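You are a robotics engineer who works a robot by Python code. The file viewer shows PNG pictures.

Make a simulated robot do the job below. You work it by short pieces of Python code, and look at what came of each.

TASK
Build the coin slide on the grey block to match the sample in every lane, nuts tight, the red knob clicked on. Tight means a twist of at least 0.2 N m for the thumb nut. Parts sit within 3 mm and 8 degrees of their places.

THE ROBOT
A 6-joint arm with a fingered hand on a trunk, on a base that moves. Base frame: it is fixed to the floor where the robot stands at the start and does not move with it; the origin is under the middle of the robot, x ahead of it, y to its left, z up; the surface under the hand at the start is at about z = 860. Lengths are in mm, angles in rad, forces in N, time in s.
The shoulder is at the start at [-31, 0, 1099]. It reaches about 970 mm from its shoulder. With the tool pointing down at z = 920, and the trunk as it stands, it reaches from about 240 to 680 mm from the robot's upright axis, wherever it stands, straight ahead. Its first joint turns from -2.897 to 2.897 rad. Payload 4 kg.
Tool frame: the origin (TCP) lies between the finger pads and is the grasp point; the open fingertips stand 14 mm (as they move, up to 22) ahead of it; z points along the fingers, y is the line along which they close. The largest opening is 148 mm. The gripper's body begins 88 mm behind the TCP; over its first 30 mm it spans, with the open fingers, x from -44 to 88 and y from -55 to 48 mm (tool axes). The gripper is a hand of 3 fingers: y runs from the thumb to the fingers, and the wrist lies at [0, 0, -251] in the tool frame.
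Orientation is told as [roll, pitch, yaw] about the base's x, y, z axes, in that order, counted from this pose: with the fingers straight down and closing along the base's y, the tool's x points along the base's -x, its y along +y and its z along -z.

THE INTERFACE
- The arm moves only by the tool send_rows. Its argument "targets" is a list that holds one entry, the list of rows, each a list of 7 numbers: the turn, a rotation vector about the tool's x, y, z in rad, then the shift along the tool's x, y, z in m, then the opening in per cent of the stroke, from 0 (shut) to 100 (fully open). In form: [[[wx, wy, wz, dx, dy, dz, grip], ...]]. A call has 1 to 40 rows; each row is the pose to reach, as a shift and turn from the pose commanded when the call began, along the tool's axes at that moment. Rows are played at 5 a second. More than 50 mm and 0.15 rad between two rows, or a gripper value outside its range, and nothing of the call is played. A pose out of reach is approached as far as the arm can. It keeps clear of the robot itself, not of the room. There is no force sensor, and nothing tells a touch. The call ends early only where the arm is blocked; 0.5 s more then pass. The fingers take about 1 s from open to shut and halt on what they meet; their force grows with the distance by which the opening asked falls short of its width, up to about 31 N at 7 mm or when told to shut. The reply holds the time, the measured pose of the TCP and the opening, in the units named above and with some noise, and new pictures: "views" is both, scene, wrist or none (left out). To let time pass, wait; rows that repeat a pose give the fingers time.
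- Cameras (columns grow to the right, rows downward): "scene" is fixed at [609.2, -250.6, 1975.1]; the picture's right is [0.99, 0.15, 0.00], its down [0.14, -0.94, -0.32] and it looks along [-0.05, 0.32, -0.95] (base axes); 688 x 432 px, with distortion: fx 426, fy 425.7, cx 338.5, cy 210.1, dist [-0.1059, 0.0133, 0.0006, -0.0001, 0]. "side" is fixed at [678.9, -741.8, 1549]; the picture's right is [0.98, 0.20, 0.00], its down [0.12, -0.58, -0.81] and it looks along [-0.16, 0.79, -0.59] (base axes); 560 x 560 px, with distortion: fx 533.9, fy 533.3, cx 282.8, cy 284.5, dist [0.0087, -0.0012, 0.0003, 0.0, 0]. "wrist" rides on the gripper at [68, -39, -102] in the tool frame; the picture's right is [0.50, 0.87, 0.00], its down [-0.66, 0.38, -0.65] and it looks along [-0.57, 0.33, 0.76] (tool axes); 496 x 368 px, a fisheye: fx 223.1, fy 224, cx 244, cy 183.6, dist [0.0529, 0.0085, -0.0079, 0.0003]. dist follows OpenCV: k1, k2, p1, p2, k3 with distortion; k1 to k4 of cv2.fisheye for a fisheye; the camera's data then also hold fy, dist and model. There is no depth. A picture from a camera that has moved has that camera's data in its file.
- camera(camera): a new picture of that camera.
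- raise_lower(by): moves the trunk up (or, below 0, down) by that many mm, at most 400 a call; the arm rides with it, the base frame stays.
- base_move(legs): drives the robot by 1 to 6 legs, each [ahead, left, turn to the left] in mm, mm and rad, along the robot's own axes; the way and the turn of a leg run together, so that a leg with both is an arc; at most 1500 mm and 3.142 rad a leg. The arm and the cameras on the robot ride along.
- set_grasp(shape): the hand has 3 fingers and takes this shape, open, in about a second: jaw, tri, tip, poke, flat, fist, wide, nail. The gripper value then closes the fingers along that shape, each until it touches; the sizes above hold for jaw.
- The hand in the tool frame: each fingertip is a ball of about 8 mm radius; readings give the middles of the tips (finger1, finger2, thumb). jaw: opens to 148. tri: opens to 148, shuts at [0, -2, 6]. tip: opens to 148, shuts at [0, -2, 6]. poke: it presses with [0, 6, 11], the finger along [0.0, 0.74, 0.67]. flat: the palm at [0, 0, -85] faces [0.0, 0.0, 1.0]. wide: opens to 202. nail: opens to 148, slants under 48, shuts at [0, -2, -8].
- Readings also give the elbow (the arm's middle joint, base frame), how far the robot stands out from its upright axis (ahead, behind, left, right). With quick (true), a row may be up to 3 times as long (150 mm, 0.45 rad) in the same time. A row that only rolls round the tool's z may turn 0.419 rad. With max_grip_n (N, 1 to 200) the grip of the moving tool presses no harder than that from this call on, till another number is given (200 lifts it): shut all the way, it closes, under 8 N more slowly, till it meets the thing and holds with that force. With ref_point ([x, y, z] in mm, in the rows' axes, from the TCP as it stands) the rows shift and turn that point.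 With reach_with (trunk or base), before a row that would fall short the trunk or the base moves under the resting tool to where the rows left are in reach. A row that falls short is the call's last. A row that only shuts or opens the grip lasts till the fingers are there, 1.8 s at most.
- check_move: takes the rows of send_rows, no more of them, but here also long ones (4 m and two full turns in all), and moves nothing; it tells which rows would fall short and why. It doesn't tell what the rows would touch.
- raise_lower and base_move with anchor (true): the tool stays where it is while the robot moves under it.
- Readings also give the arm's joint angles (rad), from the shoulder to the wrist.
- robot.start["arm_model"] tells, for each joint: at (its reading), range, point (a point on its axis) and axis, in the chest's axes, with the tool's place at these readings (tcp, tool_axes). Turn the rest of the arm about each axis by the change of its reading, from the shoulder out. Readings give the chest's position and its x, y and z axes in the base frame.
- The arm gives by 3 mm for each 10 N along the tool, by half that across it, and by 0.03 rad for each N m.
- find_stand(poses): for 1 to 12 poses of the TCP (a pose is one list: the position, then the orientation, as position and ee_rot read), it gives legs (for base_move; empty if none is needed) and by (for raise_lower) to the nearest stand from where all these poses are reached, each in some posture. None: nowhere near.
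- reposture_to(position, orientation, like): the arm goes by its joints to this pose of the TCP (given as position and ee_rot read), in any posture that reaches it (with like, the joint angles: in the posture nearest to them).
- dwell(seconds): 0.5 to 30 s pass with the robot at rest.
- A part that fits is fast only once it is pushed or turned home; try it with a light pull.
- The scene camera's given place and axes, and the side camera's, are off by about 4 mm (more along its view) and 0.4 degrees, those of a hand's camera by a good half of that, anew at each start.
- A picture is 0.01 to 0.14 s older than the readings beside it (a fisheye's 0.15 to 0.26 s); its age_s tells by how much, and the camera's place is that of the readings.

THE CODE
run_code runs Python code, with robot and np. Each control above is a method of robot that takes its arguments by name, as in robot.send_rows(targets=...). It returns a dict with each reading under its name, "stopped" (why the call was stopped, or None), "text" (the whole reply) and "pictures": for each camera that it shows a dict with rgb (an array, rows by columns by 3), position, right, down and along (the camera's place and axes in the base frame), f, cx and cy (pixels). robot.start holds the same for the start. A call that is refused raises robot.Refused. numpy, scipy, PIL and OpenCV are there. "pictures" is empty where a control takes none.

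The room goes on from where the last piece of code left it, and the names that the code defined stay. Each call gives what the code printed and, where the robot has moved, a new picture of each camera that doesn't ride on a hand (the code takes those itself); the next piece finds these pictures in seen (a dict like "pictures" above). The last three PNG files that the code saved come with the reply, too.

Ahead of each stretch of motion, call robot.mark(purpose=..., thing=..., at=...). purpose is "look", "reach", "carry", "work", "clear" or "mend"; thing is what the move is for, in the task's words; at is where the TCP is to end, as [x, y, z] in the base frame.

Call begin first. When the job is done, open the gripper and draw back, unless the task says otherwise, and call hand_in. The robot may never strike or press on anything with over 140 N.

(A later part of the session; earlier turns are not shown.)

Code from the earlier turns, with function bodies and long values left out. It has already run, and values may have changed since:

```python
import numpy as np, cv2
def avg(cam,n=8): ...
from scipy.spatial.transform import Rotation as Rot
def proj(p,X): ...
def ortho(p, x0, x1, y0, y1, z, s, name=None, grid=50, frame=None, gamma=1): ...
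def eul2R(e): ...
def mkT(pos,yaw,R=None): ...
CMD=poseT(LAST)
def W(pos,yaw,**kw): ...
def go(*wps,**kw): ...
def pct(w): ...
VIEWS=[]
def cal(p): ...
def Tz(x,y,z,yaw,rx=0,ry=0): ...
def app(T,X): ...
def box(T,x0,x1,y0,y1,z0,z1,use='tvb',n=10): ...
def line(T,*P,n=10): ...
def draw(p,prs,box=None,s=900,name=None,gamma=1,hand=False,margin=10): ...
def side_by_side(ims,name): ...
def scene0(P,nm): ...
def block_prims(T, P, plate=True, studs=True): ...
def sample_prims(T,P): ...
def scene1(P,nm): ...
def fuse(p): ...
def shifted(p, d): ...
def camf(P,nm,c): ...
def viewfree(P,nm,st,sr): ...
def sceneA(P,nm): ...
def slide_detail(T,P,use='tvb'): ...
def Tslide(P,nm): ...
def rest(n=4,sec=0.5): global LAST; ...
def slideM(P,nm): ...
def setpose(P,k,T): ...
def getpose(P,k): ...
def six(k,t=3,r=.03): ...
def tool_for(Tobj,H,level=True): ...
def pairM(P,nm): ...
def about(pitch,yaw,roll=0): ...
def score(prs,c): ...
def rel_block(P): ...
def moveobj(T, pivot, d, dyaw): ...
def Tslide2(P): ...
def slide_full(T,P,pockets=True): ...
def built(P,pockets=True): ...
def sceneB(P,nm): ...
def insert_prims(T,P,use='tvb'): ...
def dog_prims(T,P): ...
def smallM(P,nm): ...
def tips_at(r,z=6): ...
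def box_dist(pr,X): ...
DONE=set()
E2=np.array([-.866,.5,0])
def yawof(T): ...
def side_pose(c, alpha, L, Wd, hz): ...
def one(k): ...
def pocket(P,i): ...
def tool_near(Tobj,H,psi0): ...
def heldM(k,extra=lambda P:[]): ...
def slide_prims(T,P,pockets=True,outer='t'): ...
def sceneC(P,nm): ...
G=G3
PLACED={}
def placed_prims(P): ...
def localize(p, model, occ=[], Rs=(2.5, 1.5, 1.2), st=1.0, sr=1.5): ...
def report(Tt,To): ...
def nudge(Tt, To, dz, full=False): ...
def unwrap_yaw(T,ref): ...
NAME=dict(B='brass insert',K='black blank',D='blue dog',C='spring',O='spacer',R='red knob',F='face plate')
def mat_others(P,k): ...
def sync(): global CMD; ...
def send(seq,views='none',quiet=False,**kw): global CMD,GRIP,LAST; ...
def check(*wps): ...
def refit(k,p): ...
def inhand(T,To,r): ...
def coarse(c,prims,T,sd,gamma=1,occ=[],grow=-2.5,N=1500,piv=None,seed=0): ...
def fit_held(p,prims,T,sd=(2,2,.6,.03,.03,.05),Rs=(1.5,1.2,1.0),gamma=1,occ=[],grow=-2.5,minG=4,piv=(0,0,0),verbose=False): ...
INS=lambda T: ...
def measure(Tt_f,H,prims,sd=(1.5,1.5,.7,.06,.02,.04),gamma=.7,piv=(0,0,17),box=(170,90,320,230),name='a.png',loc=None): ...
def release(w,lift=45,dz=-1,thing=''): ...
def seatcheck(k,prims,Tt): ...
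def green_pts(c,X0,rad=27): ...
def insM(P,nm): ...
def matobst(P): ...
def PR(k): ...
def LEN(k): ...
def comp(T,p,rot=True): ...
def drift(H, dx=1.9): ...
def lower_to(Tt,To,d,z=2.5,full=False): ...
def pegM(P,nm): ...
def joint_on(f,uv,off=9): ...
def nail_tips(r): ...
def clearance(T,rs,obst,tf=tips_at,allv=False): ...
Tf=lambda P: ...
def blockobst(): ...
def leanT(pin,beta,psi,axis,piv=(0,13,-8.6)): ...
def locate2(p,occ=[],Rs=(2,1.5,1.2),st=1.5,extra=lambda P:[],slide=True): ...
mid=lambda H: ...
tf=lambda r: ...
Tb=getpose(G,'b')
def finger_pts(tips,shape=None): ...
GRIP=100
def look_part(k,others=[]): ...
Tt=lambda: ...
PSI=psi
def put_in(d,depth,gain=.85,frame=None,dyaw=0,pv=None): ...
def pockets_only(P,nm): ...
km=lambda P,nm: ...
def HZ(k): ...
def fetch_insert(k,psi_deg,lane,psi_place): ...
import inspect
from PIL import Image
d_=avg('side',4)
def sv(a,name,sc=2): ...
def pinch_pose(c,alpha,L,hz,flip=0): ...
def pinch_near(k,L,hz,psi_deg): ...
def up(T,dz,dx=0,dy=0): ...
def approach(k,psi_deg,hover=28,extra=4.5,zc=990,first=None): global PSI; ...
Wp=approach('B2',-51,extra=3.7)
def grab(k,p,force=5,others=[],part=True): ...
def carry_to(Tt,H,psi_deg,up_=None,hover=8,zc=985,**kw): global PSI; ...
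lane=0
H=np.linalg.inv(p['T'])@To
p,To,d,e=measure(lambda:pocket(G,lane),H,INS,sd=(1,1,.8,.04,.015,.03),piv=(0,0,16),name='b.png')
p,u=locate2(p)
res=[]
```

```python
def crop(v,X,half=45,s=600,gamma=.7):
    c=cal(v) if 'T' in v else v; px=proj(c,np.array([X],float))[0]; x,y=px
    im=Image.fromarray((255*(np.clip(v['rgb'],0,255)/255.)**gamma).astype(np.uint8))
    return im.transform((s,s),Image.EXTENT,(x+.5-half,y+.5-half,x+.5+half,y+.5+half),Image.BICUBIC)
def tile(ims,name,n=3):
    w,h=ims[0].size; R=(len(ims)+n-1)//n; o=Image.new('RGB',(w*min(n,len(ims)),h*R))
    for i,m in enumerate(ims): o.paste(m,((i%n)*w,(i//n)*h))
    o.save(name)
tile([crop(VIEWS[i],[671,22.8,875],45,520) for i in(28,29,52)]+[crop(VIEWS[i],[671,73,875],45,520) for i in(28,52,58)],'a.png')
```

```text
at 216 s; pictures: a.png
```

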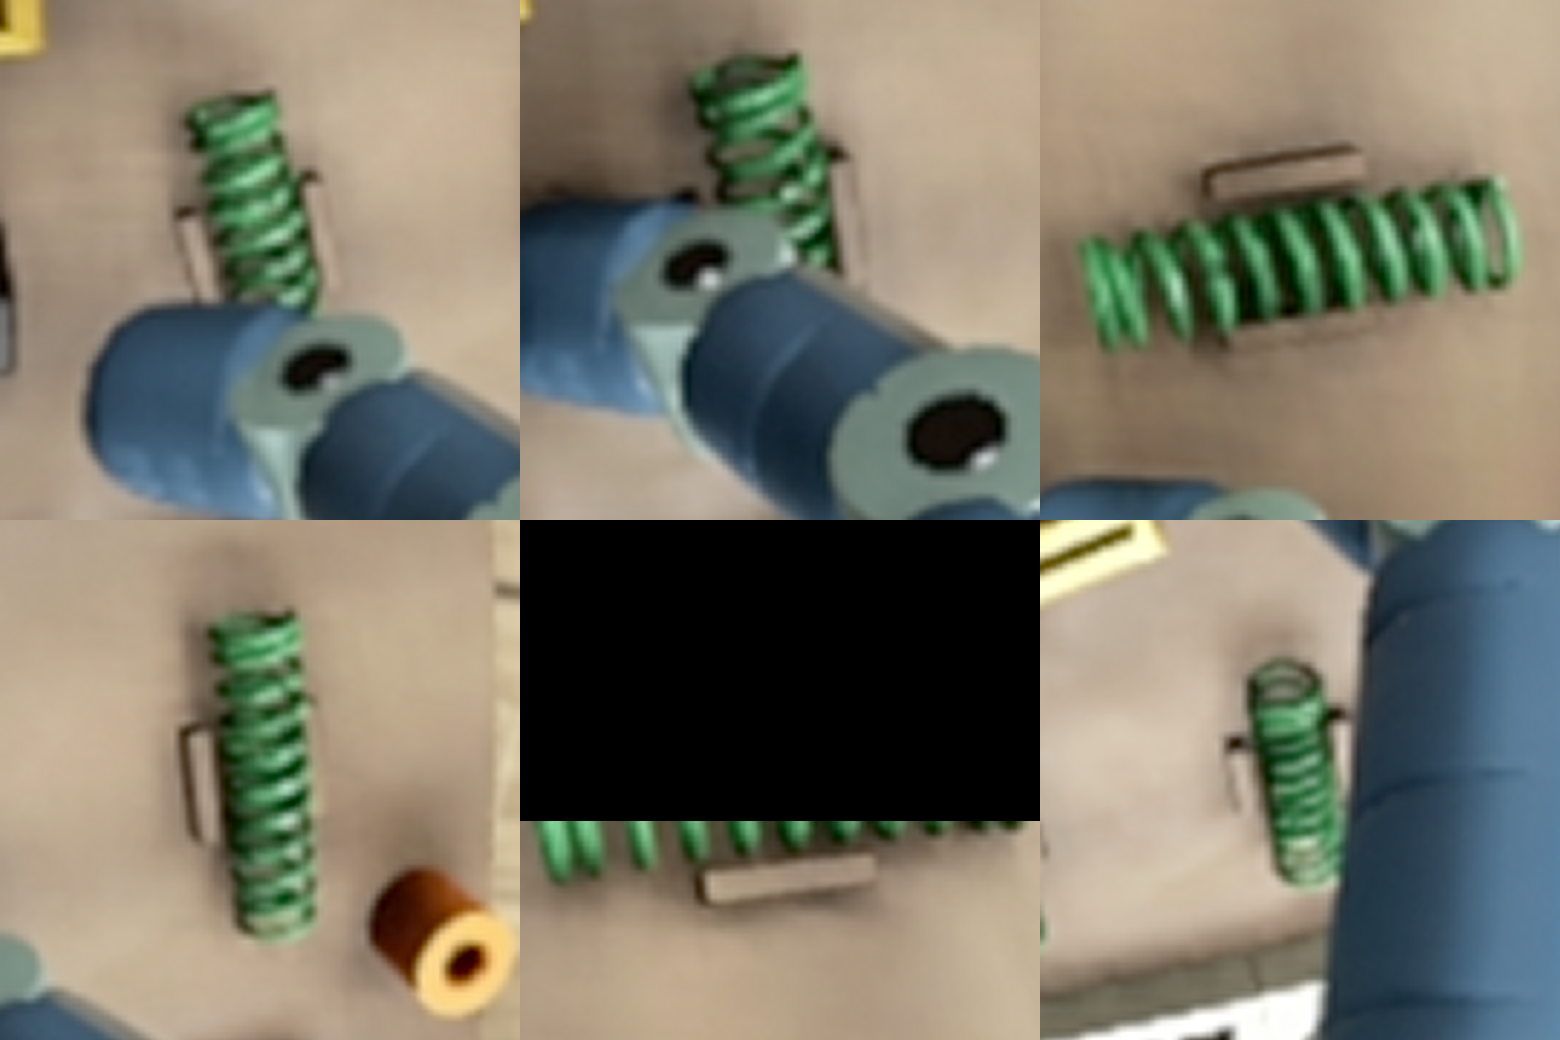

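```python
def orth(v,x0,x1,y0,y1,z,s=8,frame=None,gamma=.7,grid=10):
    c=cal(v) if 'T' in v else v
    xs=np.arange(x0,x1,1/s)+.5/s; ys=np.arange(y1,y0,-1/s)-.5/s; X,Y=np.meshgrid(xs,ys); P=np.c_[X.ravel(),Y.ravel(),np.full(X.size,z)]
    if frame is not None: P=app(frame,P)
    px=proj(c,P).reshape(X.shape+(2,)).astype(np.float32)
    im=cv2.remap((255*(np.clip(v['rgb'],0,255)/255.)**gamma).astype(np.float32),px[...,0],px[...,1],cv2.INTER_CUBIC)
    im=Image.fromarray(np.clip(im,0,255).astype(np.uint8)); dr=ImageDraw.Draw(im)
    for x in np.arange(np.ceil(x0/grid)*grid,x1,grid):
        dr.text(((x-x0)*s+2,2),'%g'%x,fill=(255,0,0))
        for y in np.arange(np.ceil(y0/grid)*grid,y1,grid):
            a,b=(x-x0)*s,(y1-y)*s; dr.line([a-3,b,a+3,b],fill=(255,0,255)); dr.line([a,b-3,a,b+3],fill=(255,0,255))
    for y in np.arange(np.ceil(y0/grid)*grid,y1,grid): dr.text((2,(y1-y)*s+2),'%g'%y,fill=(255,0,0))
    return im
from PIL import ImageDraw
import cv2
tile([orth(VIEWS[i],640,705,2,44,875.2) for i in(28,52,57,58)]+[orth(VIEWS[i],640,705,52,94,875.2) for i in(28,51,57,58)],'a.png',2)
```

```text
at 216 s; pictures: a.png
```

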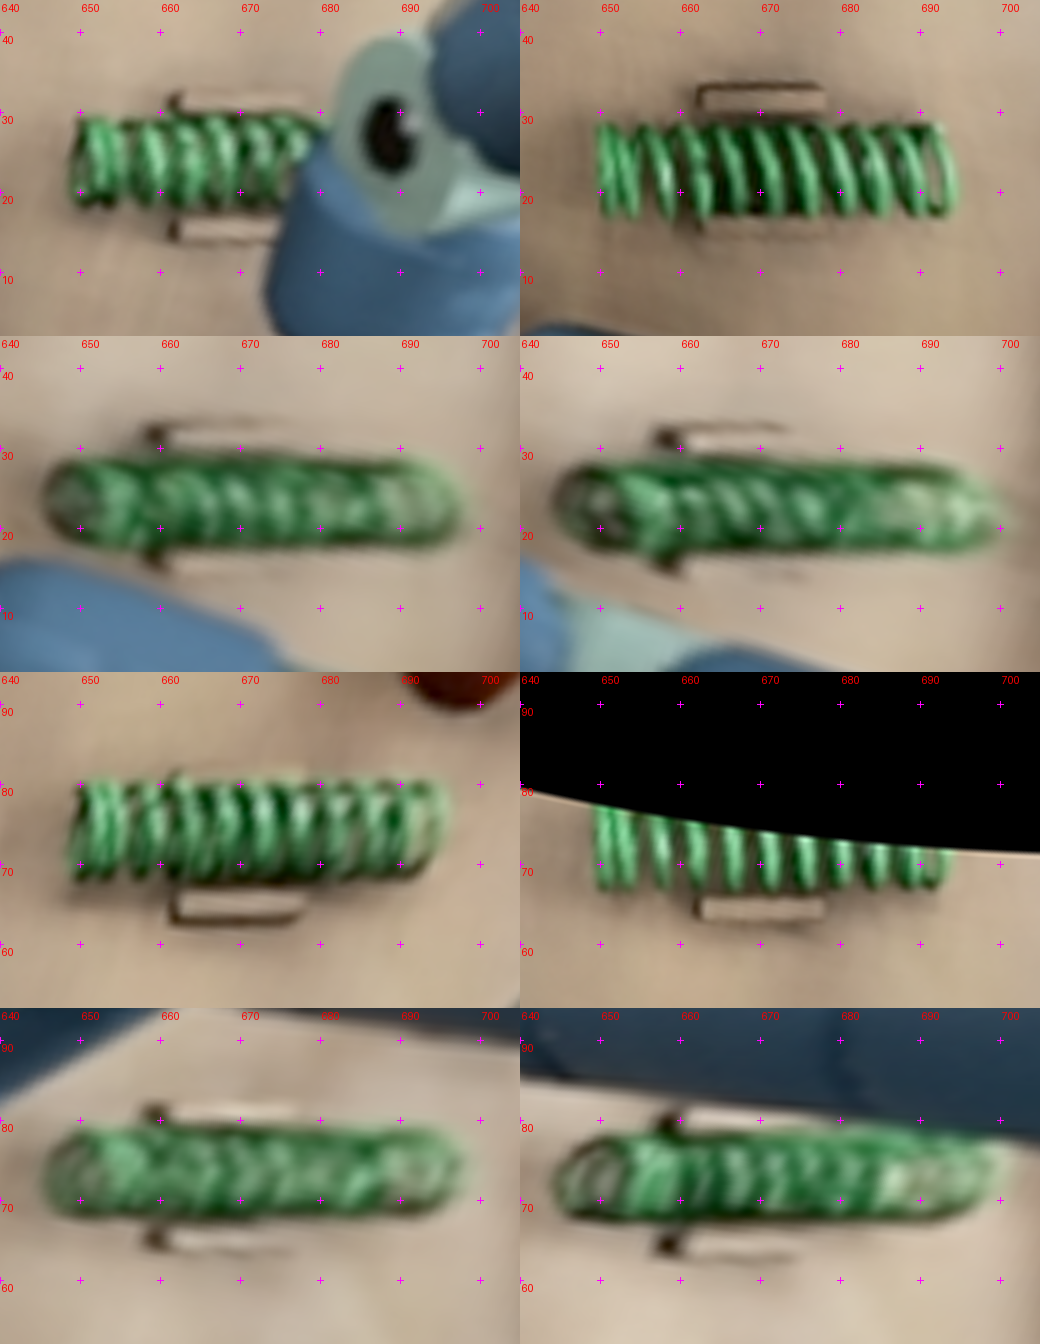

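```python
G.update(C1x=671.5,C1y=73.4,C2x=671.5,C2y=23.3,C1a=0.,C2a=0.,C1z=G['mz'],C2z=G['mz'])
def tilt_about(T,pv,deg):
    e=T[:3,:3]@E2; e[2]=0; e/=np.linalg.norm(e); R=Rot.from_rotvec(np.cross([0,0,1],e)*np.radians(deg)).as_matrix()
    T=T.copy(); T[:3,3]=pv+R@(T[:3,3]-pv); T[:3,:3]=R@T[:3,:3]; return T
def spring_pose(c,alpha,ztip,tilt,flip=0):
    rc=30/.866; psi=alpha-np.radians(120)+flip*np.pi; R=eul2R([0,0,psi]); pv=np.array([c[0],c[1],ztip])
    return tilt_about(mkT(pv+[0,0,6]+R@(E2*(rc/2-.3)),psi),pv,tilt),psi,rc
chocks=[box(Tz(671.5,y,G['mz'],0),-8,8,s*8.2-1.5,s*8.2+1.5,0,3) for y in(23.3,73.4) for s in(-1,1)]
for k,gone in(('C2',['C2']),('C1',['C1','C2'])):
  for tl in(-4,-8,-12):
    Tg,psi,rc=spring_pose([G[k+'x'],G[k+'y']],0,G['mz']+9.6,tl); ob={a:b for a,b in matobst(G).items() if a not in gone}; ob['chock']=chocks
    print(k,tl,clearance(Tg,[rc+4.5,rc,rc-6.5],ob,allv=True)[:3])
bo=blockobst()
def trough(P,s): return Tslide2(P)@Tz(P['tx'],s*P['ty'],0,0)
for s in(1,-1):
  for tl in(-4,-8,-12,-16):
    Tt=trough(G,s); Tg,psi,rc=spring_pose(Tt[:2,3],G['ba'],Tt[2,3]+15.5,tl)
    print(s,tl,clearance(Tg,[rc+3,rc-2,rc-6.5],bo,allv=True)[:4])
print(NAME)
```

```text
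C2 -4 [(2.0, 'rack', 'F1', 3, 39.1), (8.6, 'chock', 'F1', 0, 28.1), (13.9, 'B3', 'T', 7, 39.1)]
C2 -8 [(1.8, 'rack', 'F1', 4, 39.1), (8.7, 'chock', 'T', 0, 28.1), (13.7, 'B3', 'T', 7, 39.1)]
C2 -12 [(1.4, 'rack', 'F1', 4, 39.1), (8.8, 'chock', 'T', 0, 28.1), (13.5, 'B3', 'T', 8, 39.1)]
C1 -4 [(0.4, 'chock', 'F2', 0, 28.1), (3.2, 'rack', 'F1', 4, 39.1), (3.6, 'O2', 'F1', 3, 39.1)]
C1 -8 [(2.9, 'rack', 'F1', 4, 39.1), (3.1, 'O2', 'F1', 4, 39.1), (3.5, 'chock', 'F2', 0, 28.1)]
C1 -12 [(2.5, 'O2', 'F1', 4, 39.1), (2.6, 'rack', 'F1', 4, 39.1), (6.5, 'chock', 'F2', 0, 28.1)]
1 -4 [(0.7, 'fin', 'F2', 0, 28.1), (1.2, 'rims', 'T', 0, 28.1), (4.6, 'block', 'T', 13, 37.6), (5.9, 'slide', 'T', 0, 37.6)]
1 -8 [(1.3, 'rims', 'T', 0, 32.6), (1.4, 'fin', 'F2', 0, 28.1), (2.3, 'block', 'T', 13, 37.6), (5.7, 'slide', 'T', 0, 37.6)]
1 -12 [(0.2, 'block', 'T', 13, 37.6), (1.4, 'rims', 'F1', 0, 32.6), (2.6, 'fin', 'F2', 0, 28.1), (5.6, 'slide', 'T', 0, 37.6)]
1 -16 [(-1.8, 'block', 'T', 13, 37.6), (1.4, 'rims', 'T', 0, 32.6), (4.3, 'fin', 'F2', 0, 28.1), (5.5, 'slide', 'T', 0, 37.6)]
-1 -4 [(1.2, 'rims', 'T', 0, 28.1), (5.9, 'slide', 'T', 0, 37.6), (10.1, 'placed', 'F1', 3, 37.6), (10.4, 'block', 'F2', 0, 28.1)]
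-1 -8 [(1.3, 'rims', 'T', 0, 32.6), (5.7, 'slide', 'T', 0, 37.6), (9.9, 'placed', 'F1', 4, 37.6), (10.8, 'block', 'F1', 0, 28.1)]
-1 -12 [(1.4, 'rims', 'F1', 0, 32.6), (5.6, 'slide', 'T', 0, 37.6), (9.6, 'placed', 'F1', 4, 37.6), (10.9, 'block', 'F1', 0, 28.1)]
-1 -16 [(1.4, 'rims', 'T', 0, 32.6), (5.5, 'slide', 'T', 0, 37.6), (9.2, 'placed', 'F1', 4, 37.6), (11.1, 'block', 'F1', 0, 28.1)]
{'B': 'brass insert', 'K': 'black blank', 'D': 'blue dog', 'C': 'spring', 'O': 'spacer', 'R': 'red knob', 'F': 'face plate'}
at 216 s; pictures: none, as the robot has not moved
```

```python
from scipy.optimize import least_squares
def green_pts(v,T,L=44,R=6,pad=5,S=4,thr=10):
    c=cal(v); a=np.linspace(0,2*np.pi,24,endpoint=False)
    ringp=lambda x,r:np.c_[np.full(24,x),r*np.cos(a),r*np.sin(a)]
    px=proj(c,app(T,np.r_[ringp(-L/2-pad,R+pad),ringp(L/2+pad,R+pad)]))
    im=cv2.resize(v['rgb'].astype(np.float32),None,fx=S,fy=S,interpolation=cv2.INTER_CUBIC)
    g=(im[...,1]-np.maximum(im[...,0],im[...,2]))/(im.sum(-1)+60)*300
    m=np.zeros(g.shape,np.uint8); cv2.fillConvexPoly(m,cv2.convexHull(((px+.5)*S).astype(np.int32)),1)
    yy,xx=np.nonzero((g>thr)&(m>0)); return (np.c_[xx,yy]+.5)/S-.5
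def spring_outline(T,L=44,R=6):
    a=np.linspace(0,2*np.pi,48,endpoint=False)
    return app(T,np.r_[[np.c_[np.full(48,x),R*np.cos(a),R*np.sin(a)] for x in(-L/2,L/2)]].reshape(-1,3))
def fit_spring(v,T,sd=(2,2,.01,.05),name='a.png',lateral=False,half=60):
    c=cal(v); pts=green_pts(v,T); e=np.diff(proj(c,app(T,np.array([[-20,0,0],[20,0,0.]]))),axis=0)[0]; a0=np.arctan2(e[1],e[0])
    th=a0+(np.r_[np.pi/2+np.linspace(-.25,.25,5),-np.pi/2+np.linspace(-.25,.25,5)] if lateral else np.linspace(0,2*np.pi,32,endpoint=False)); D=np.c_[np.cos(th),np.sin(th)]
    sup=(pts@D.T).max(0); Tf=lambda x:T@Tz(x[0],x[1],x[2],x[3])
    f=lambda x:np.r_[((proj(c,spring_outline(Tf(x)))@D.T).max(0)+x[4]-sup)/.6,x[:4]/np.array(sd),x[4]/1.]
    r=least_squares(f,np.zeros(5),loss='soft_l1'); To=Tf(r.x); print('spring fit',r.x.round(3),'rms',np.sqrt(np.mean(r.fun[:len(th)]**2)).round(2))
    if name:
        s=700; im=crop(v,To[:3,3],half,s,.7); cx,cy=proj(c,To[None,:3,3])[0]; dr=ImageDraw.Draw(im)
        for x,y in proj(c,spring_outline(To)): a,b=(x-cx+half)*s/2/half,(y-cy+half)*s/2/half; dr.ellipse([a-1,b-1,a+1,b+1],fill=(255,0,255))
        im.save(name)
    return To
def springT(k): return Tz(G[k+'x'],G[k+'y'],G['mz']+6,G[k+'a'])
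def spring_approach(k,tl=-8,hover=25,first=(745,365,990)):
    global PSI
    Tg,psi,rc=spring_pose([G[k+'x'],G[k+'y']],G[k+'a'],G['mz']+9.5,tl); pg=Tg[:3,3]
    y0=unwrap_yaw(CMD,PSI); f=lambda t:y0+(psi-y0)*t; p1=np.array(first); u=(p1-pg)[:2]; u=u/np.linalg.norm(u)
    wp=[W(p1,f(.3),b=70,g=pct(2*(rc+4)-16)),W([pg[0]+u[0]*70,pg[1]+u[1]*70,985],f(.92),b=50),dict(T=up(Tg,hover+25),b=18),dict(T=up(Tg,hover),v=16)]
    check(*wp); robot.mark(purpose='reach',thing='spring',at=pg.tolist()); go(*wp,quiet=True); PSI=psi
    p=rest(); To=fit_spring(p,springT(k)); G[k+'x'],G[k+'y']=To[:2,3]; G[k+'a']=np.arctan2(To[1,0],To[0,0]); print(k,G[k+'x'],G[k+'y'],G[k+'a'])
    return p
fit_spring(VIEWS[52],springT('C2'),name='c.png')
Wp=spring_approach('C2')
```

```text
spring fit [-0.4  -0.3  -0.   -0.   -1.92] rms 0.9
rest pos [670.81   6.46 912.41] rot [   68.96  -119.82 -2099.75] dev [-0.69 -0.82  0.17] [ 1.5  0.5 -1.3] w 59.6 [[33.4, 19.5, 5.6], [-32.9, 18.2, 5.8], [-0.3, -38.0, 5.3]]
spring fit [-1.09 -0.36 -0.    0.02 -1.33] rms 0.78
C2 670.4062652150166 22.935946592303477 0.016781494708466436
at 220 s; pictures: scene, side, c.png, a.png
```

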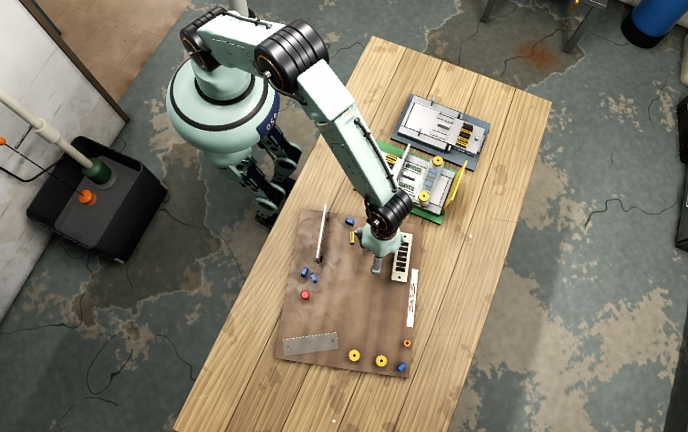

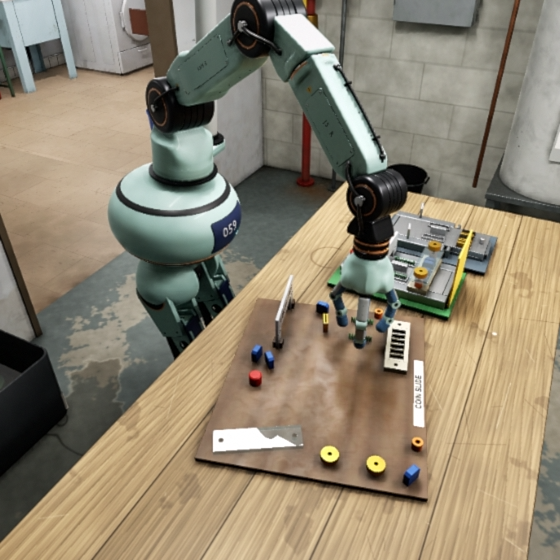

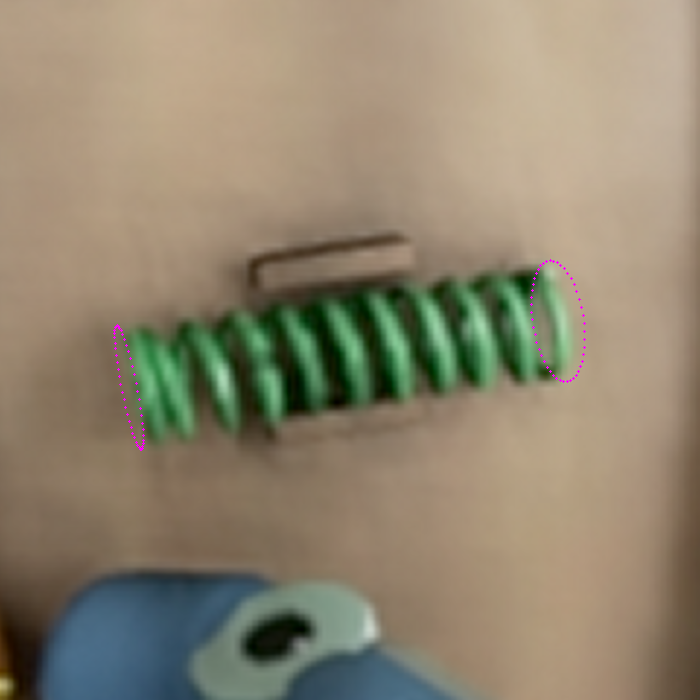

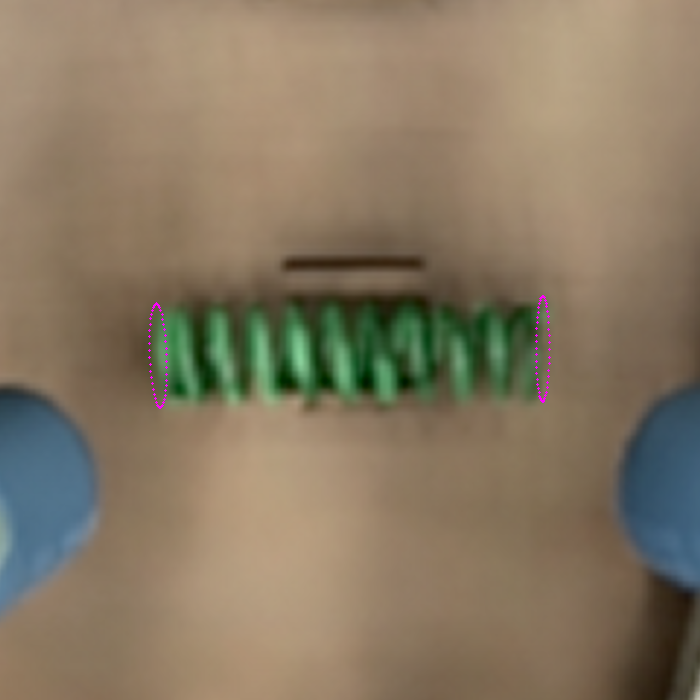

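```python
def spring_down(k,p,tl=-8,z=9.3):
    Tg,psi,rc=spring_pose([G[k+'x'],G[k+'y']],0.5*G[k+'a'],G['mz']+z,tl)
    T1=comp(Tg,p); T1[2,3]=Tg[2,3]-0.4*(p['T'][2,3]-p['cmd'][2,3])+0.3
    go(dict(T=up(T1,10),v=9,b=4),dict(T=T1,v=4),quiet=True)
    q=rest(); To=fit_spring(q,springT(k)); tp=inhand(q['T'],To,q['r'])
    return q,To,rc
q,To,rc=spring_down('C2',Wp)
```

```text
rest pos [670.53   7.54 887.63] rot [   70.46  -119.61 -2091.23] dev [-0.7  -0.19  0.36] [ 2.4 -0.3 -2.2] w 59.8 [[33.4, 19.5, 5.6], [-32.9, 18.2, 5.8], [-0.3, -38.0, 5.3]]
spring fit [-0.63 -1.27  0.   -0.03 -1.26] rms 1.02
tips in part frame F1,F2,T [[34.1, 4.8, 4.0], [1.0, -52.1, 11.7], [-32.5, 3.1, 4.3]]
at 222 s; pictures: scene, side, a.png
```

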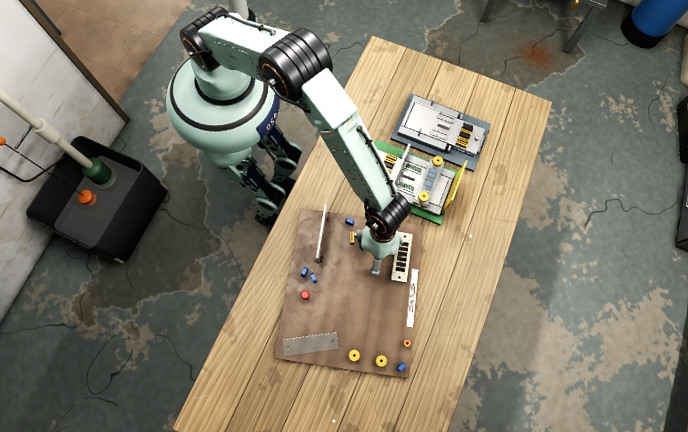

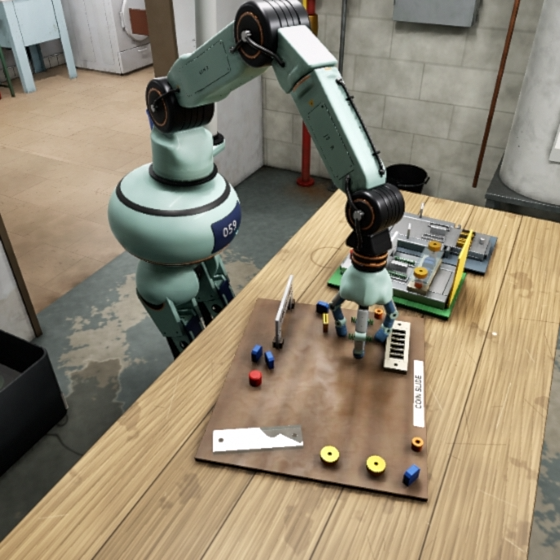

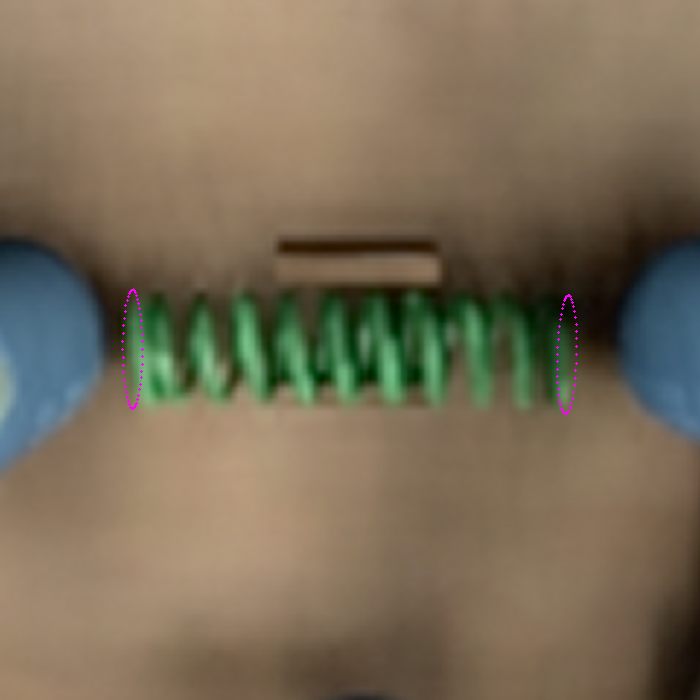

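```python
T1=up(CMD,-1.2,-0.4,-0.4)
send([(T1,GRIP),(T1,pct(39))],max_grip_n=5)
q2=rest(); To=fit_spring(q2,To,lateral=True,sd=(.1,2,.01,.02)); tp=inhand(q2['T'],To,q2['r'])
```

```text
t 222.5 pos [670.3, 7.1, 886.8] dev [-0.54 -0.23  0.74] w 47.9 tips [[27.0, 16.4, 5.4], [-24.9, 15.1, 5.7], [0.1, -33.2, 6.2]]
rest pos [671.42   7.85 885.84] rot [   68.57  -120.41 -2089.99] dev [ 0.58  0.52 -0.23] [ 2.6  1.7 -1.2] w 45.3 [[24.6, 17.5, 5.6], [-18.4, 10.9, 3.7], [0.6, -31.4, 4.5]]
spring fit [-0.   -3.84  0.   -0.05  0.06] rms 0.82
tips in part frame F1,F2,T [[28.9, 3.7, 3.1], [4.0, -31.5, 9.7], [-25.6, 3.7, 3.8]]
at 223 s; pictures: scene, side, a.png
```

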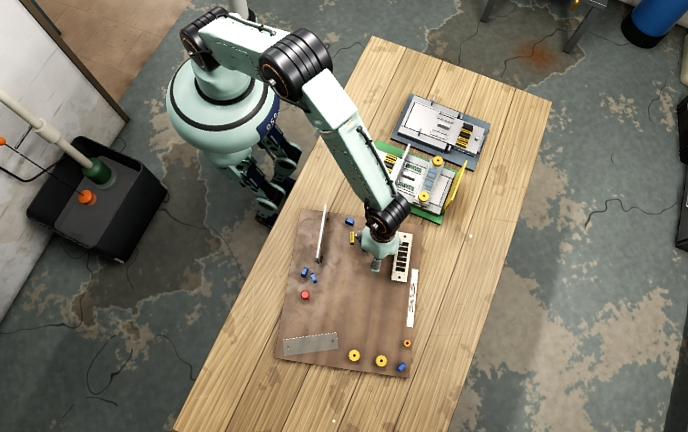

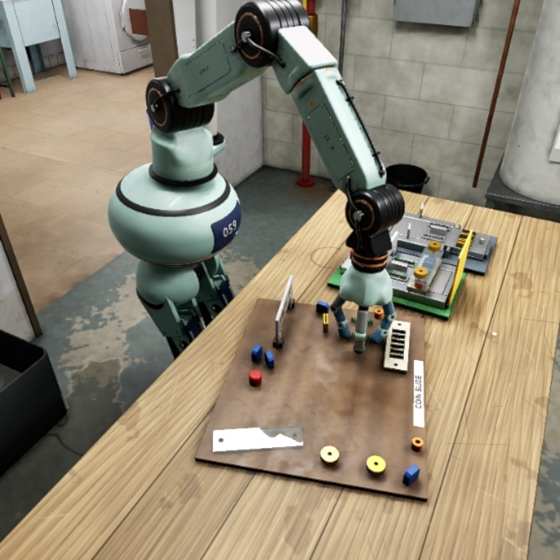

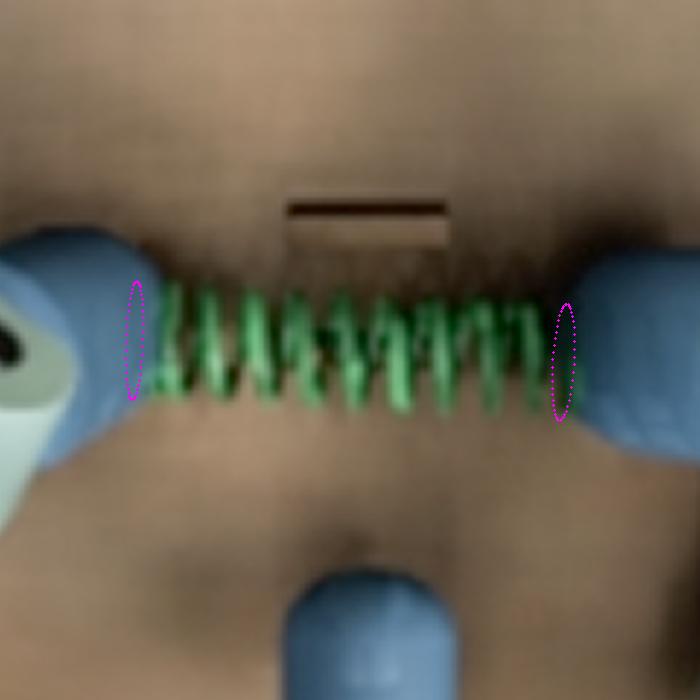

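```python
Tt=trough(G,1)
robot.mark(purpose='carry',thing='spring',at=spring_pose(Tt[:2,3],G['ba'],Tt[2,3]+15,-8,1)[0][:3,3].tolist())
go(dict(T=up(CMD,10),v=5,b=3),dict(T=up(CMD,32),v=12),quiet=True)
q3=rest(); Hs=np.linalg.inv(q2['T'])@To
To3=fit_spring(q3,q3['T']@Hs,lateral=True,sd=(.1,2,.01,.03)); tp=inhand(q3['T'],To3,q3['r'])
d_=avg('side',4); tile([crop(camf(G,'D',d_['rgb']),To3[:3,3],25,600)],'b.png')
```

```text
rest pos [669.96   7.7  917.95] rot [   69.46  -119.62 -2090.71] dev [-0.88  0.37 -0.11] [ 2.9  0.5 -1.8] w 43.4 [[25.2, 14.4, 6.0], [-19.4, 10.9, 2.7], [0.0, -31.3, 5.4]]
spring fit [-0.01  0.56 -0.    0.06 -0.33] rms 0.87
tips in part frame F1,F2,T [[26.6, 3.3, 2.4], [1.6, -32.9, 10.8], [-25.6, 4.0, 2.9]]
Traceback (most recent call last):
  File "code119", line 6, in <module>
    d_=avg('side',4); tile([crop(camf(G,'D',d_['rgb']),To3[:3,3],25,600)],'b.png')
                                 ~~~~^^^^^^^^^^^^^^^^^
  File "code22", line 19, in camf
    return adj(c,np.array([P[nm+str(i)] for i in range(6)]))
  File "code16", line 12, in adj
    q=dict(p); R=camR(p); q['position']=p['position']+R.T@x[:3]; Rn=Rot.from_rotvec(np.asarray(x[3:6])/1000).as_matrix().T@R
ValueError: dictionary update sequence element #0 has length 560; 2 is required
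at 225 s; pictures: scene, side, a.png
```

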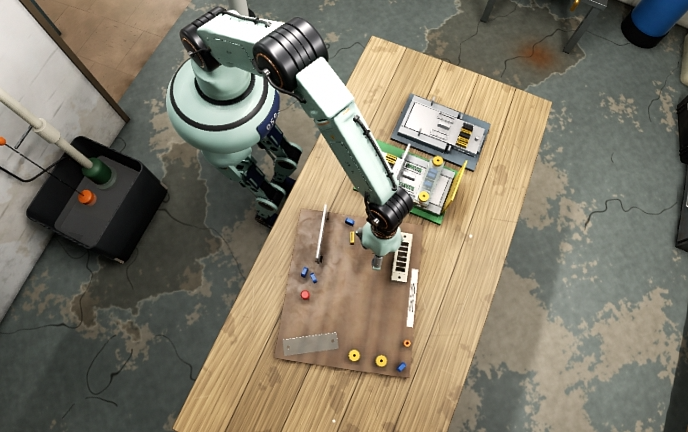

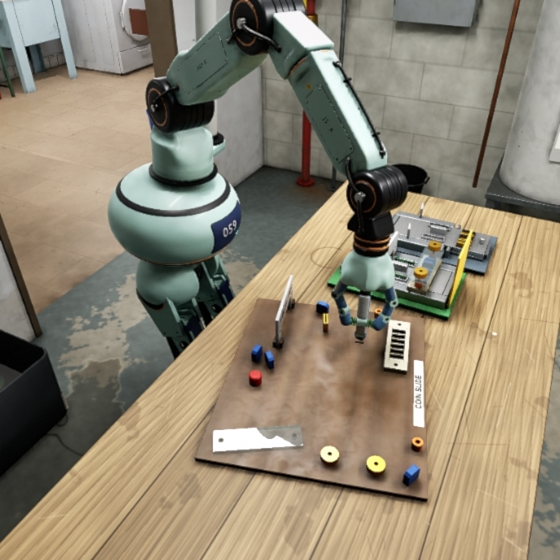

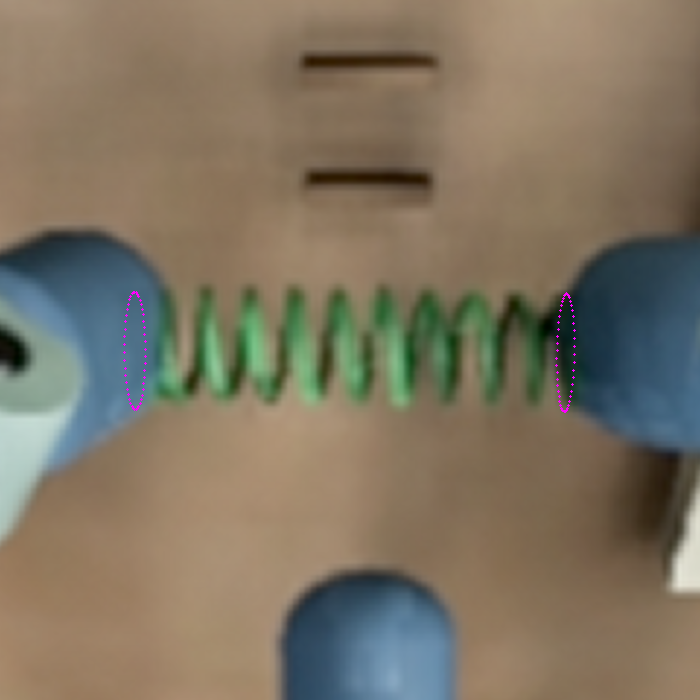

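```python
def levelT(T): return Tz(*T[:3,3],np.arctan2(T[1,0],T[0,0]))
To3=levelT(To3)@Tz(1.0,1.1,1.4,0); H=np.linalg.inv(q3['T'])@To3
def carry_full(Tobj,H,psi_deg,zc=990,lift=0,via=(720,345)):
    global PSI
    c=[Tobj@Tz(0,0,0,f)@np.linalg.inv(H) for f in(0,np.pi)]; psi0=np.radians(psi_deg)
    ds=[(yawof(T)-psi0+np.pi)%(2*np.pi)-np.pi for T in c]; i=int(np.argmin(np.abs(ds))); Th=c[i]; psi=psi0+ds[i]
    p0=CMD[:3,3].copy(); y0=unwrap_yaw(CMD,PSI)
    def mid(pos,t):
        T=np.eye(4); T[:3,:3]=Rot.from_euler('z',(psi-y0)*t).as_matrix()@CMD[:3,:3]; T[:3,3]=pos; return T
    wp=([dict(T=up(CMD,10),v=5,b=4),dict(T=up(CMD,lift),v=14,b=10)] if lift else [])
    wp+=[dict(T=mid([p0[0]+4,p0[1]+8,zc],.08),v=28,b=25),dict(T=mid([via[0],via[1],zc+8],.78),b=90),dict(T=up(Th,42,-5),b=22),dict(T=Th,v=14)]
    check(*wp); go(*wp,quiet=True); PSI=psi
carry_full(trough(G,1)@Tz(0,0,14+14,0),H,44); DONE.add('C2')
def spring_occ(T): return [box(T,-22,22,-6,6,-6,6,'')]
def measure_spring(s,H):
    p0=rest(); p,u=locate2(p0,spring_occ(p0['T']@H)); G.update(u)
    To=fit_spring(p,p['T']@H,lateral=True,sd=(.01,1.5,.01,.02),name=None); d,e=report(trough(G,s),To); inhand(p['T'],To,p['r'])
    draw(cal(p),built(G)+[dict(q,use='t') for q in placed_prims(G)],(150,60,340,240),900,'a.png',gamma=1.2)
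    return p,To,d,e
p,To,d,e=measure_spring(1,H)
```

```text
rest pos [827.58 453.96 929.16] rot [  65.67 -118.29  781.67] dev [-1.06  1.44 -1.56] [-3.6 -1.7 -1.8] w 43.4 [[25.2, 14.4, 6.0], [-19.4, 10.9, 2.7], [0.0, -31.3, 5.4]]
view shift [ 2.12 -0.71 -0.19 -0.15  3.75  3.32] slide 63.11 0.34 0.004
spring fit [ 0.   -0.13 -0.   -0.02 -1.5 ] rms 1.53
part in target frame [ 0.6   1.25 26.3 ] roll,pitch,yaw mrad [ -4.   1. -14.]
tips in part frame F1,F2,T [[25.5, 2.8, 1.1], [1.1, -33.9, 9.4], [-26.6, 2.6, 1.5]]
at 232 s; pictures: scene, side, a.png
```

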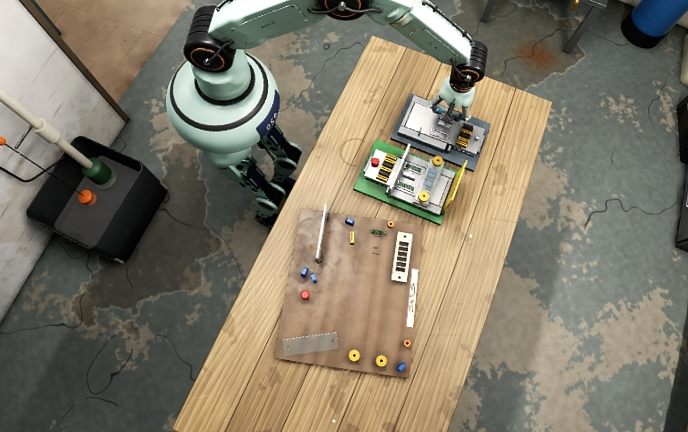

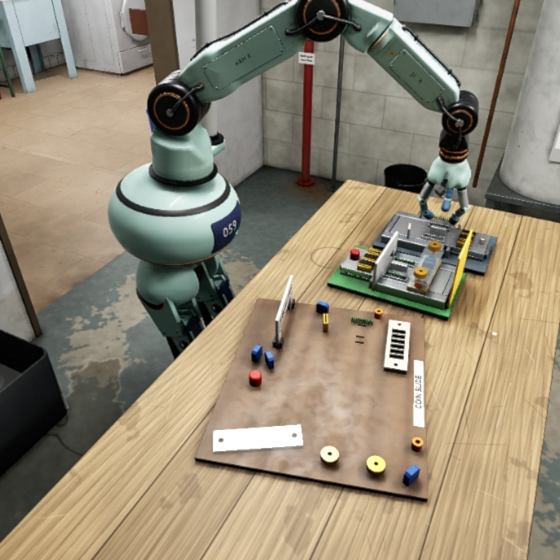

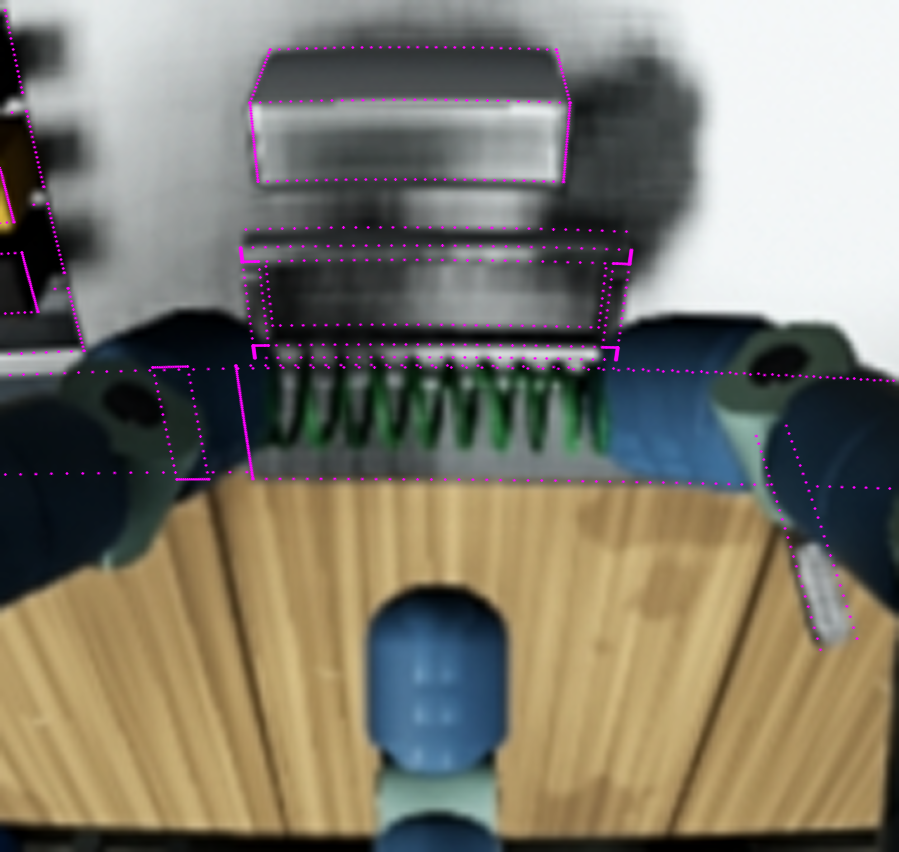

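```python
def shift_cmd(dv,frame=None):
    T=CMD.copy(); T[:3,3]+=(Tb if frame is None else frame)[:3,:3]@np.array(dv,float); return T
T1=shift_cmd([-d[0],-(d[1]-.7),13.0-d[2]-1.5])
go(dict(T=up(T1,7),v=4,b=2),dict(T=T1,v=3.5),quiet=True)
p,To,d,e=measure_spring(1,H)
```

```text
rest pos [827.35 452.06 916.69] rot [  65.74 -116.71  779.56] dev [-0.57 -0.09  0.78] [-4.7 -0.5 -3.9] w 44.1 [[25.4, 15.5, 4.4], [-19.4, 10.9, 2.7], [0.0, -31.3, 5.4]]
view shift [ 1.34 -1.01  0.39 -0.83 -1.96 -1.48] slide 63.02 -0.33 0.0043
spring fit [ 0.   -1.13 -0.    0.01 -2.04] rms 2.33
part in target frame [ 0.28  0.54 14.42] roll,pitch,yaw mrad [-5. -4.  0.]
tips in part frame F1,F2,T [[26.7, 3.1, 2.7], [0.4, -32.9, 9.4], [-26.6, 4.2, 1.5]]
at 234 s; pictures: scene, side, a.png
```

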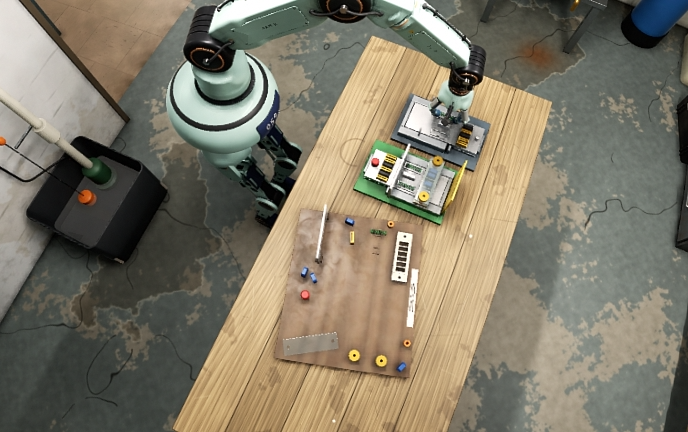

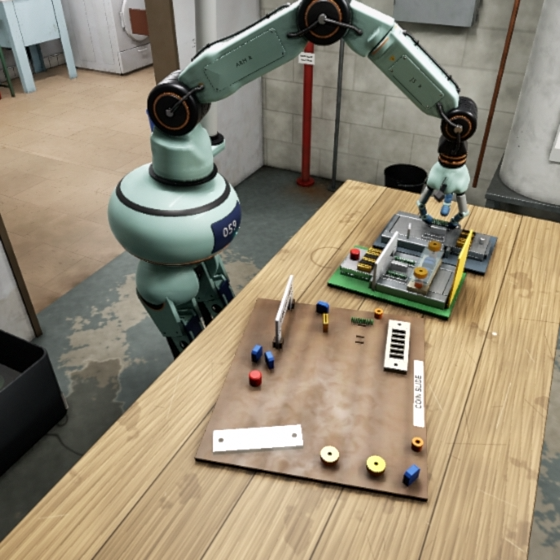

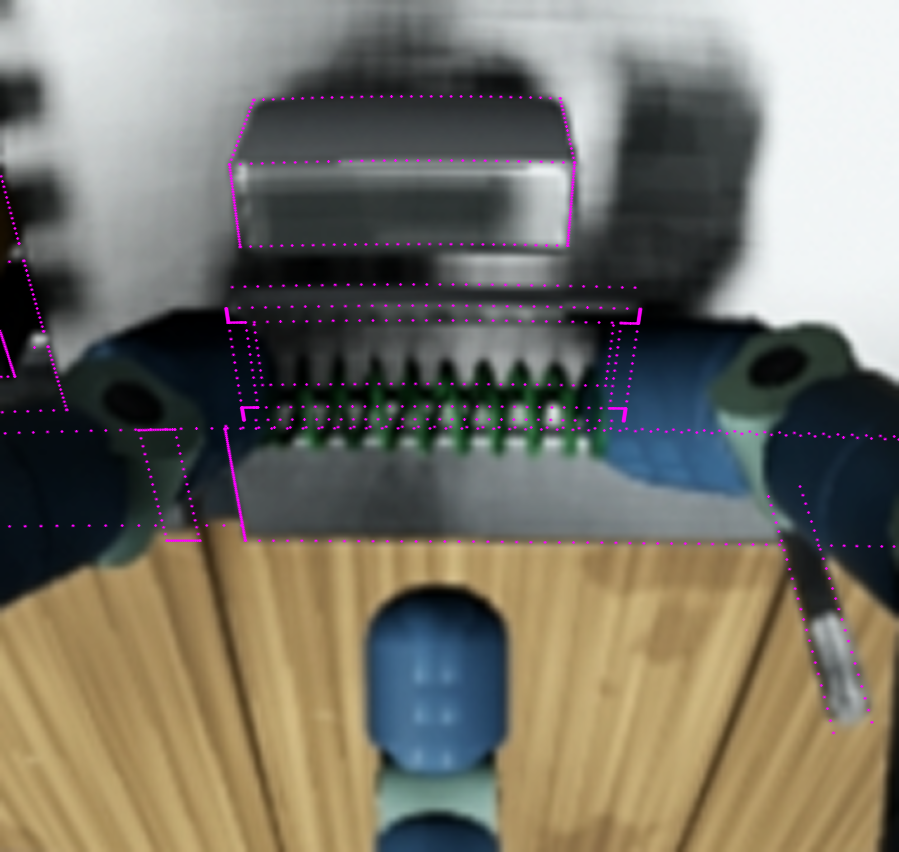

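```python
release(57,dz=0,thing='spring',lift=45)
p=rest(); p,u=locate2(p,spring_occ(trough(G,1)@Tz(0,0,6,0))); G.update(u)
To=fit_spring(p,trough(G,1)@Tz(0,0,6,0),name='b.png')
draw(cal(p),built(G),(150,40,340,220),900,'a.png',gamma=.8)
```

```text
rest pos [823.3  451.93 960.31] rot [ -2.98   3.15 783.35] dev [ 0.38 -0.22 -0.6 ] [-4.3  0.1  0.4] w 57.0 [[32.2, 17.8, 6.1], [-31.2, 17.8, 5.9], [0.4, -37.2, 5.9]]
view shift [ 1.27 -0.46  0.68  1.13 -0.22  1.26] slide 62.8 0.35 0.0052
spring fit [ 0.92  0.05  0.    0.01 -0.6 ] rms 0.71
at 237 s; pictures: scene, side, b.png, a.png
```

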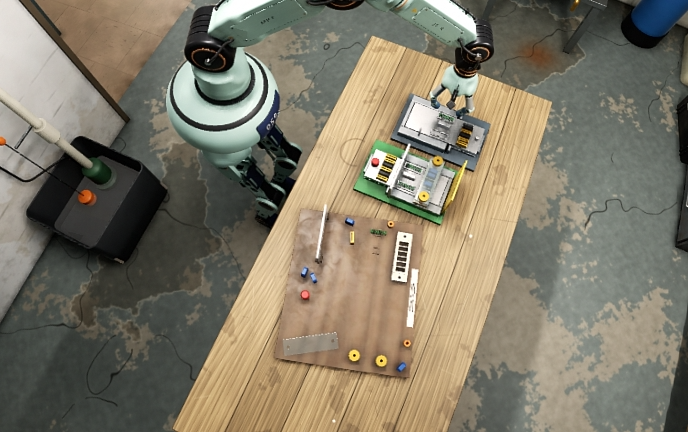

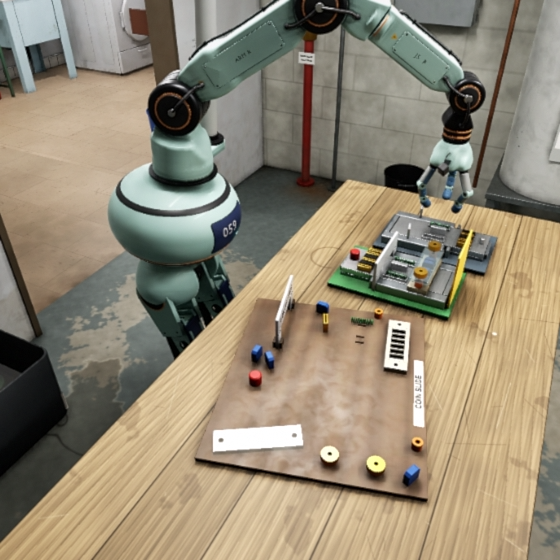

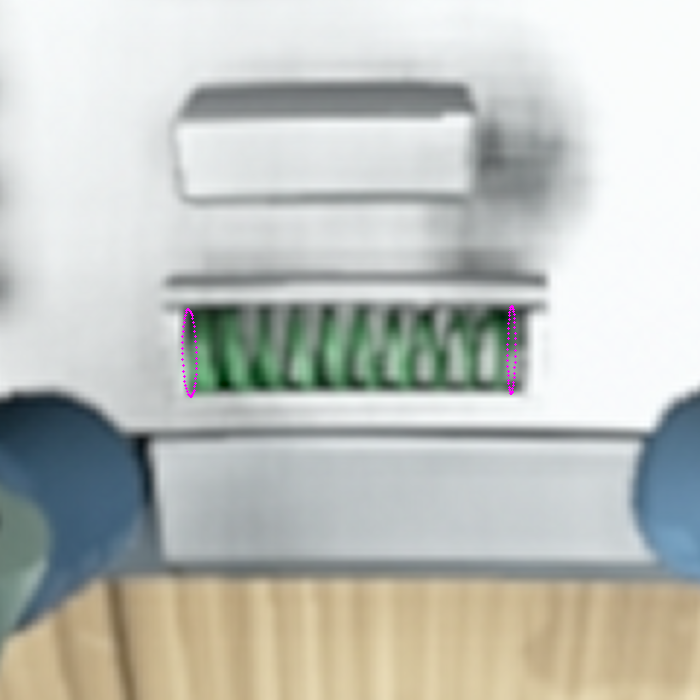

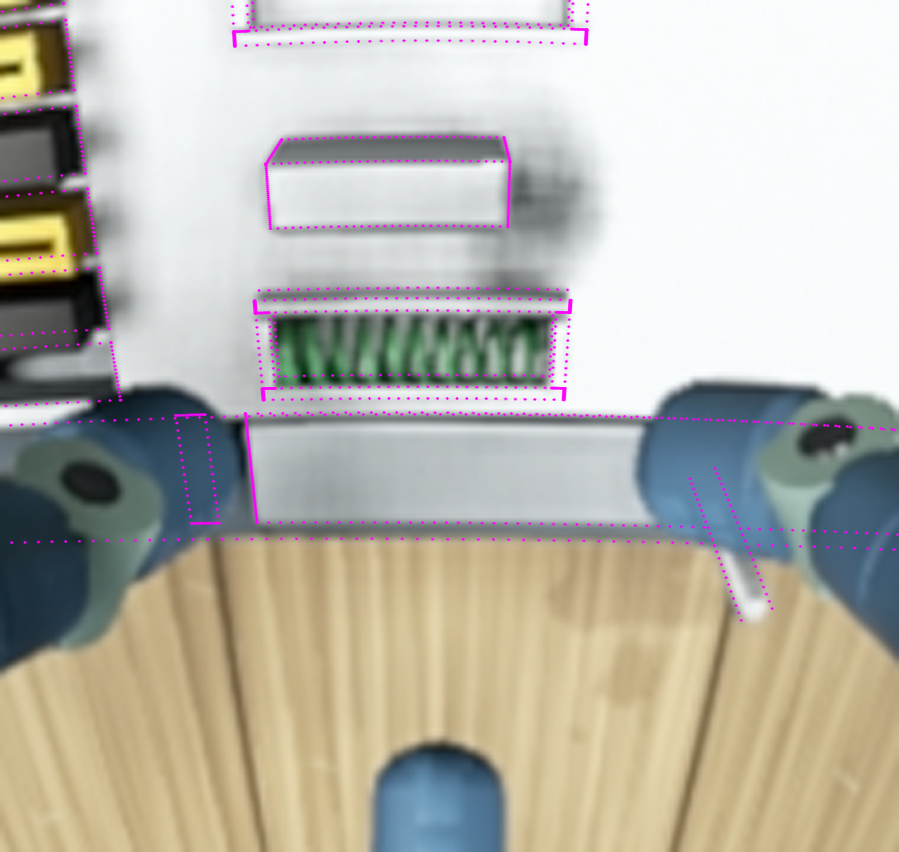

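```python
G.update(C1x=670.2,C1y=72.4)
Wp=spring_approach('C1',first=(750,385,992))
q,To,rc=spring_down('C1',Wp,z=8.6)
```

```text
rest pos [669.67  55.26 910.75] rot [   69.63  -122.17 -2100.25] dev [-0.53 -1.12 -1.48] [-0.9  1.1 -1.7] w 60.7 [[34.5, 19.4, 6.4], [-33.4, 19.6, 5.5], [0.3, -39.2, 6.3]]
spring fit [-0.04  0.63 -0.    0.03 -1.48] rms 0.88
C1 670.1630904435328 73.03341413991944 0.03174196922393601
rest pos [671.11  58.13 888.22] rot [   68.86  -120.83 -2087.62] dev [ 0.16 -0.    0.99] [-0.3  2.3 -6.7] w 60.7 [[34.5, 19.4, 6.4], [-33.4, 19.6, 5.5], [0.3, -39.2, 6.3]]
spring fit [ 0.13 -0.46  0.   -0.04 -1.78] rms 0.92
tips in part frame F1,F2,T [[34.6, 5.4, 3.6], [2.1, -53.5, 12.7], [-33.3, 3.6, 3.8]]
at 245 s; pictures: scene, side, a.png
```

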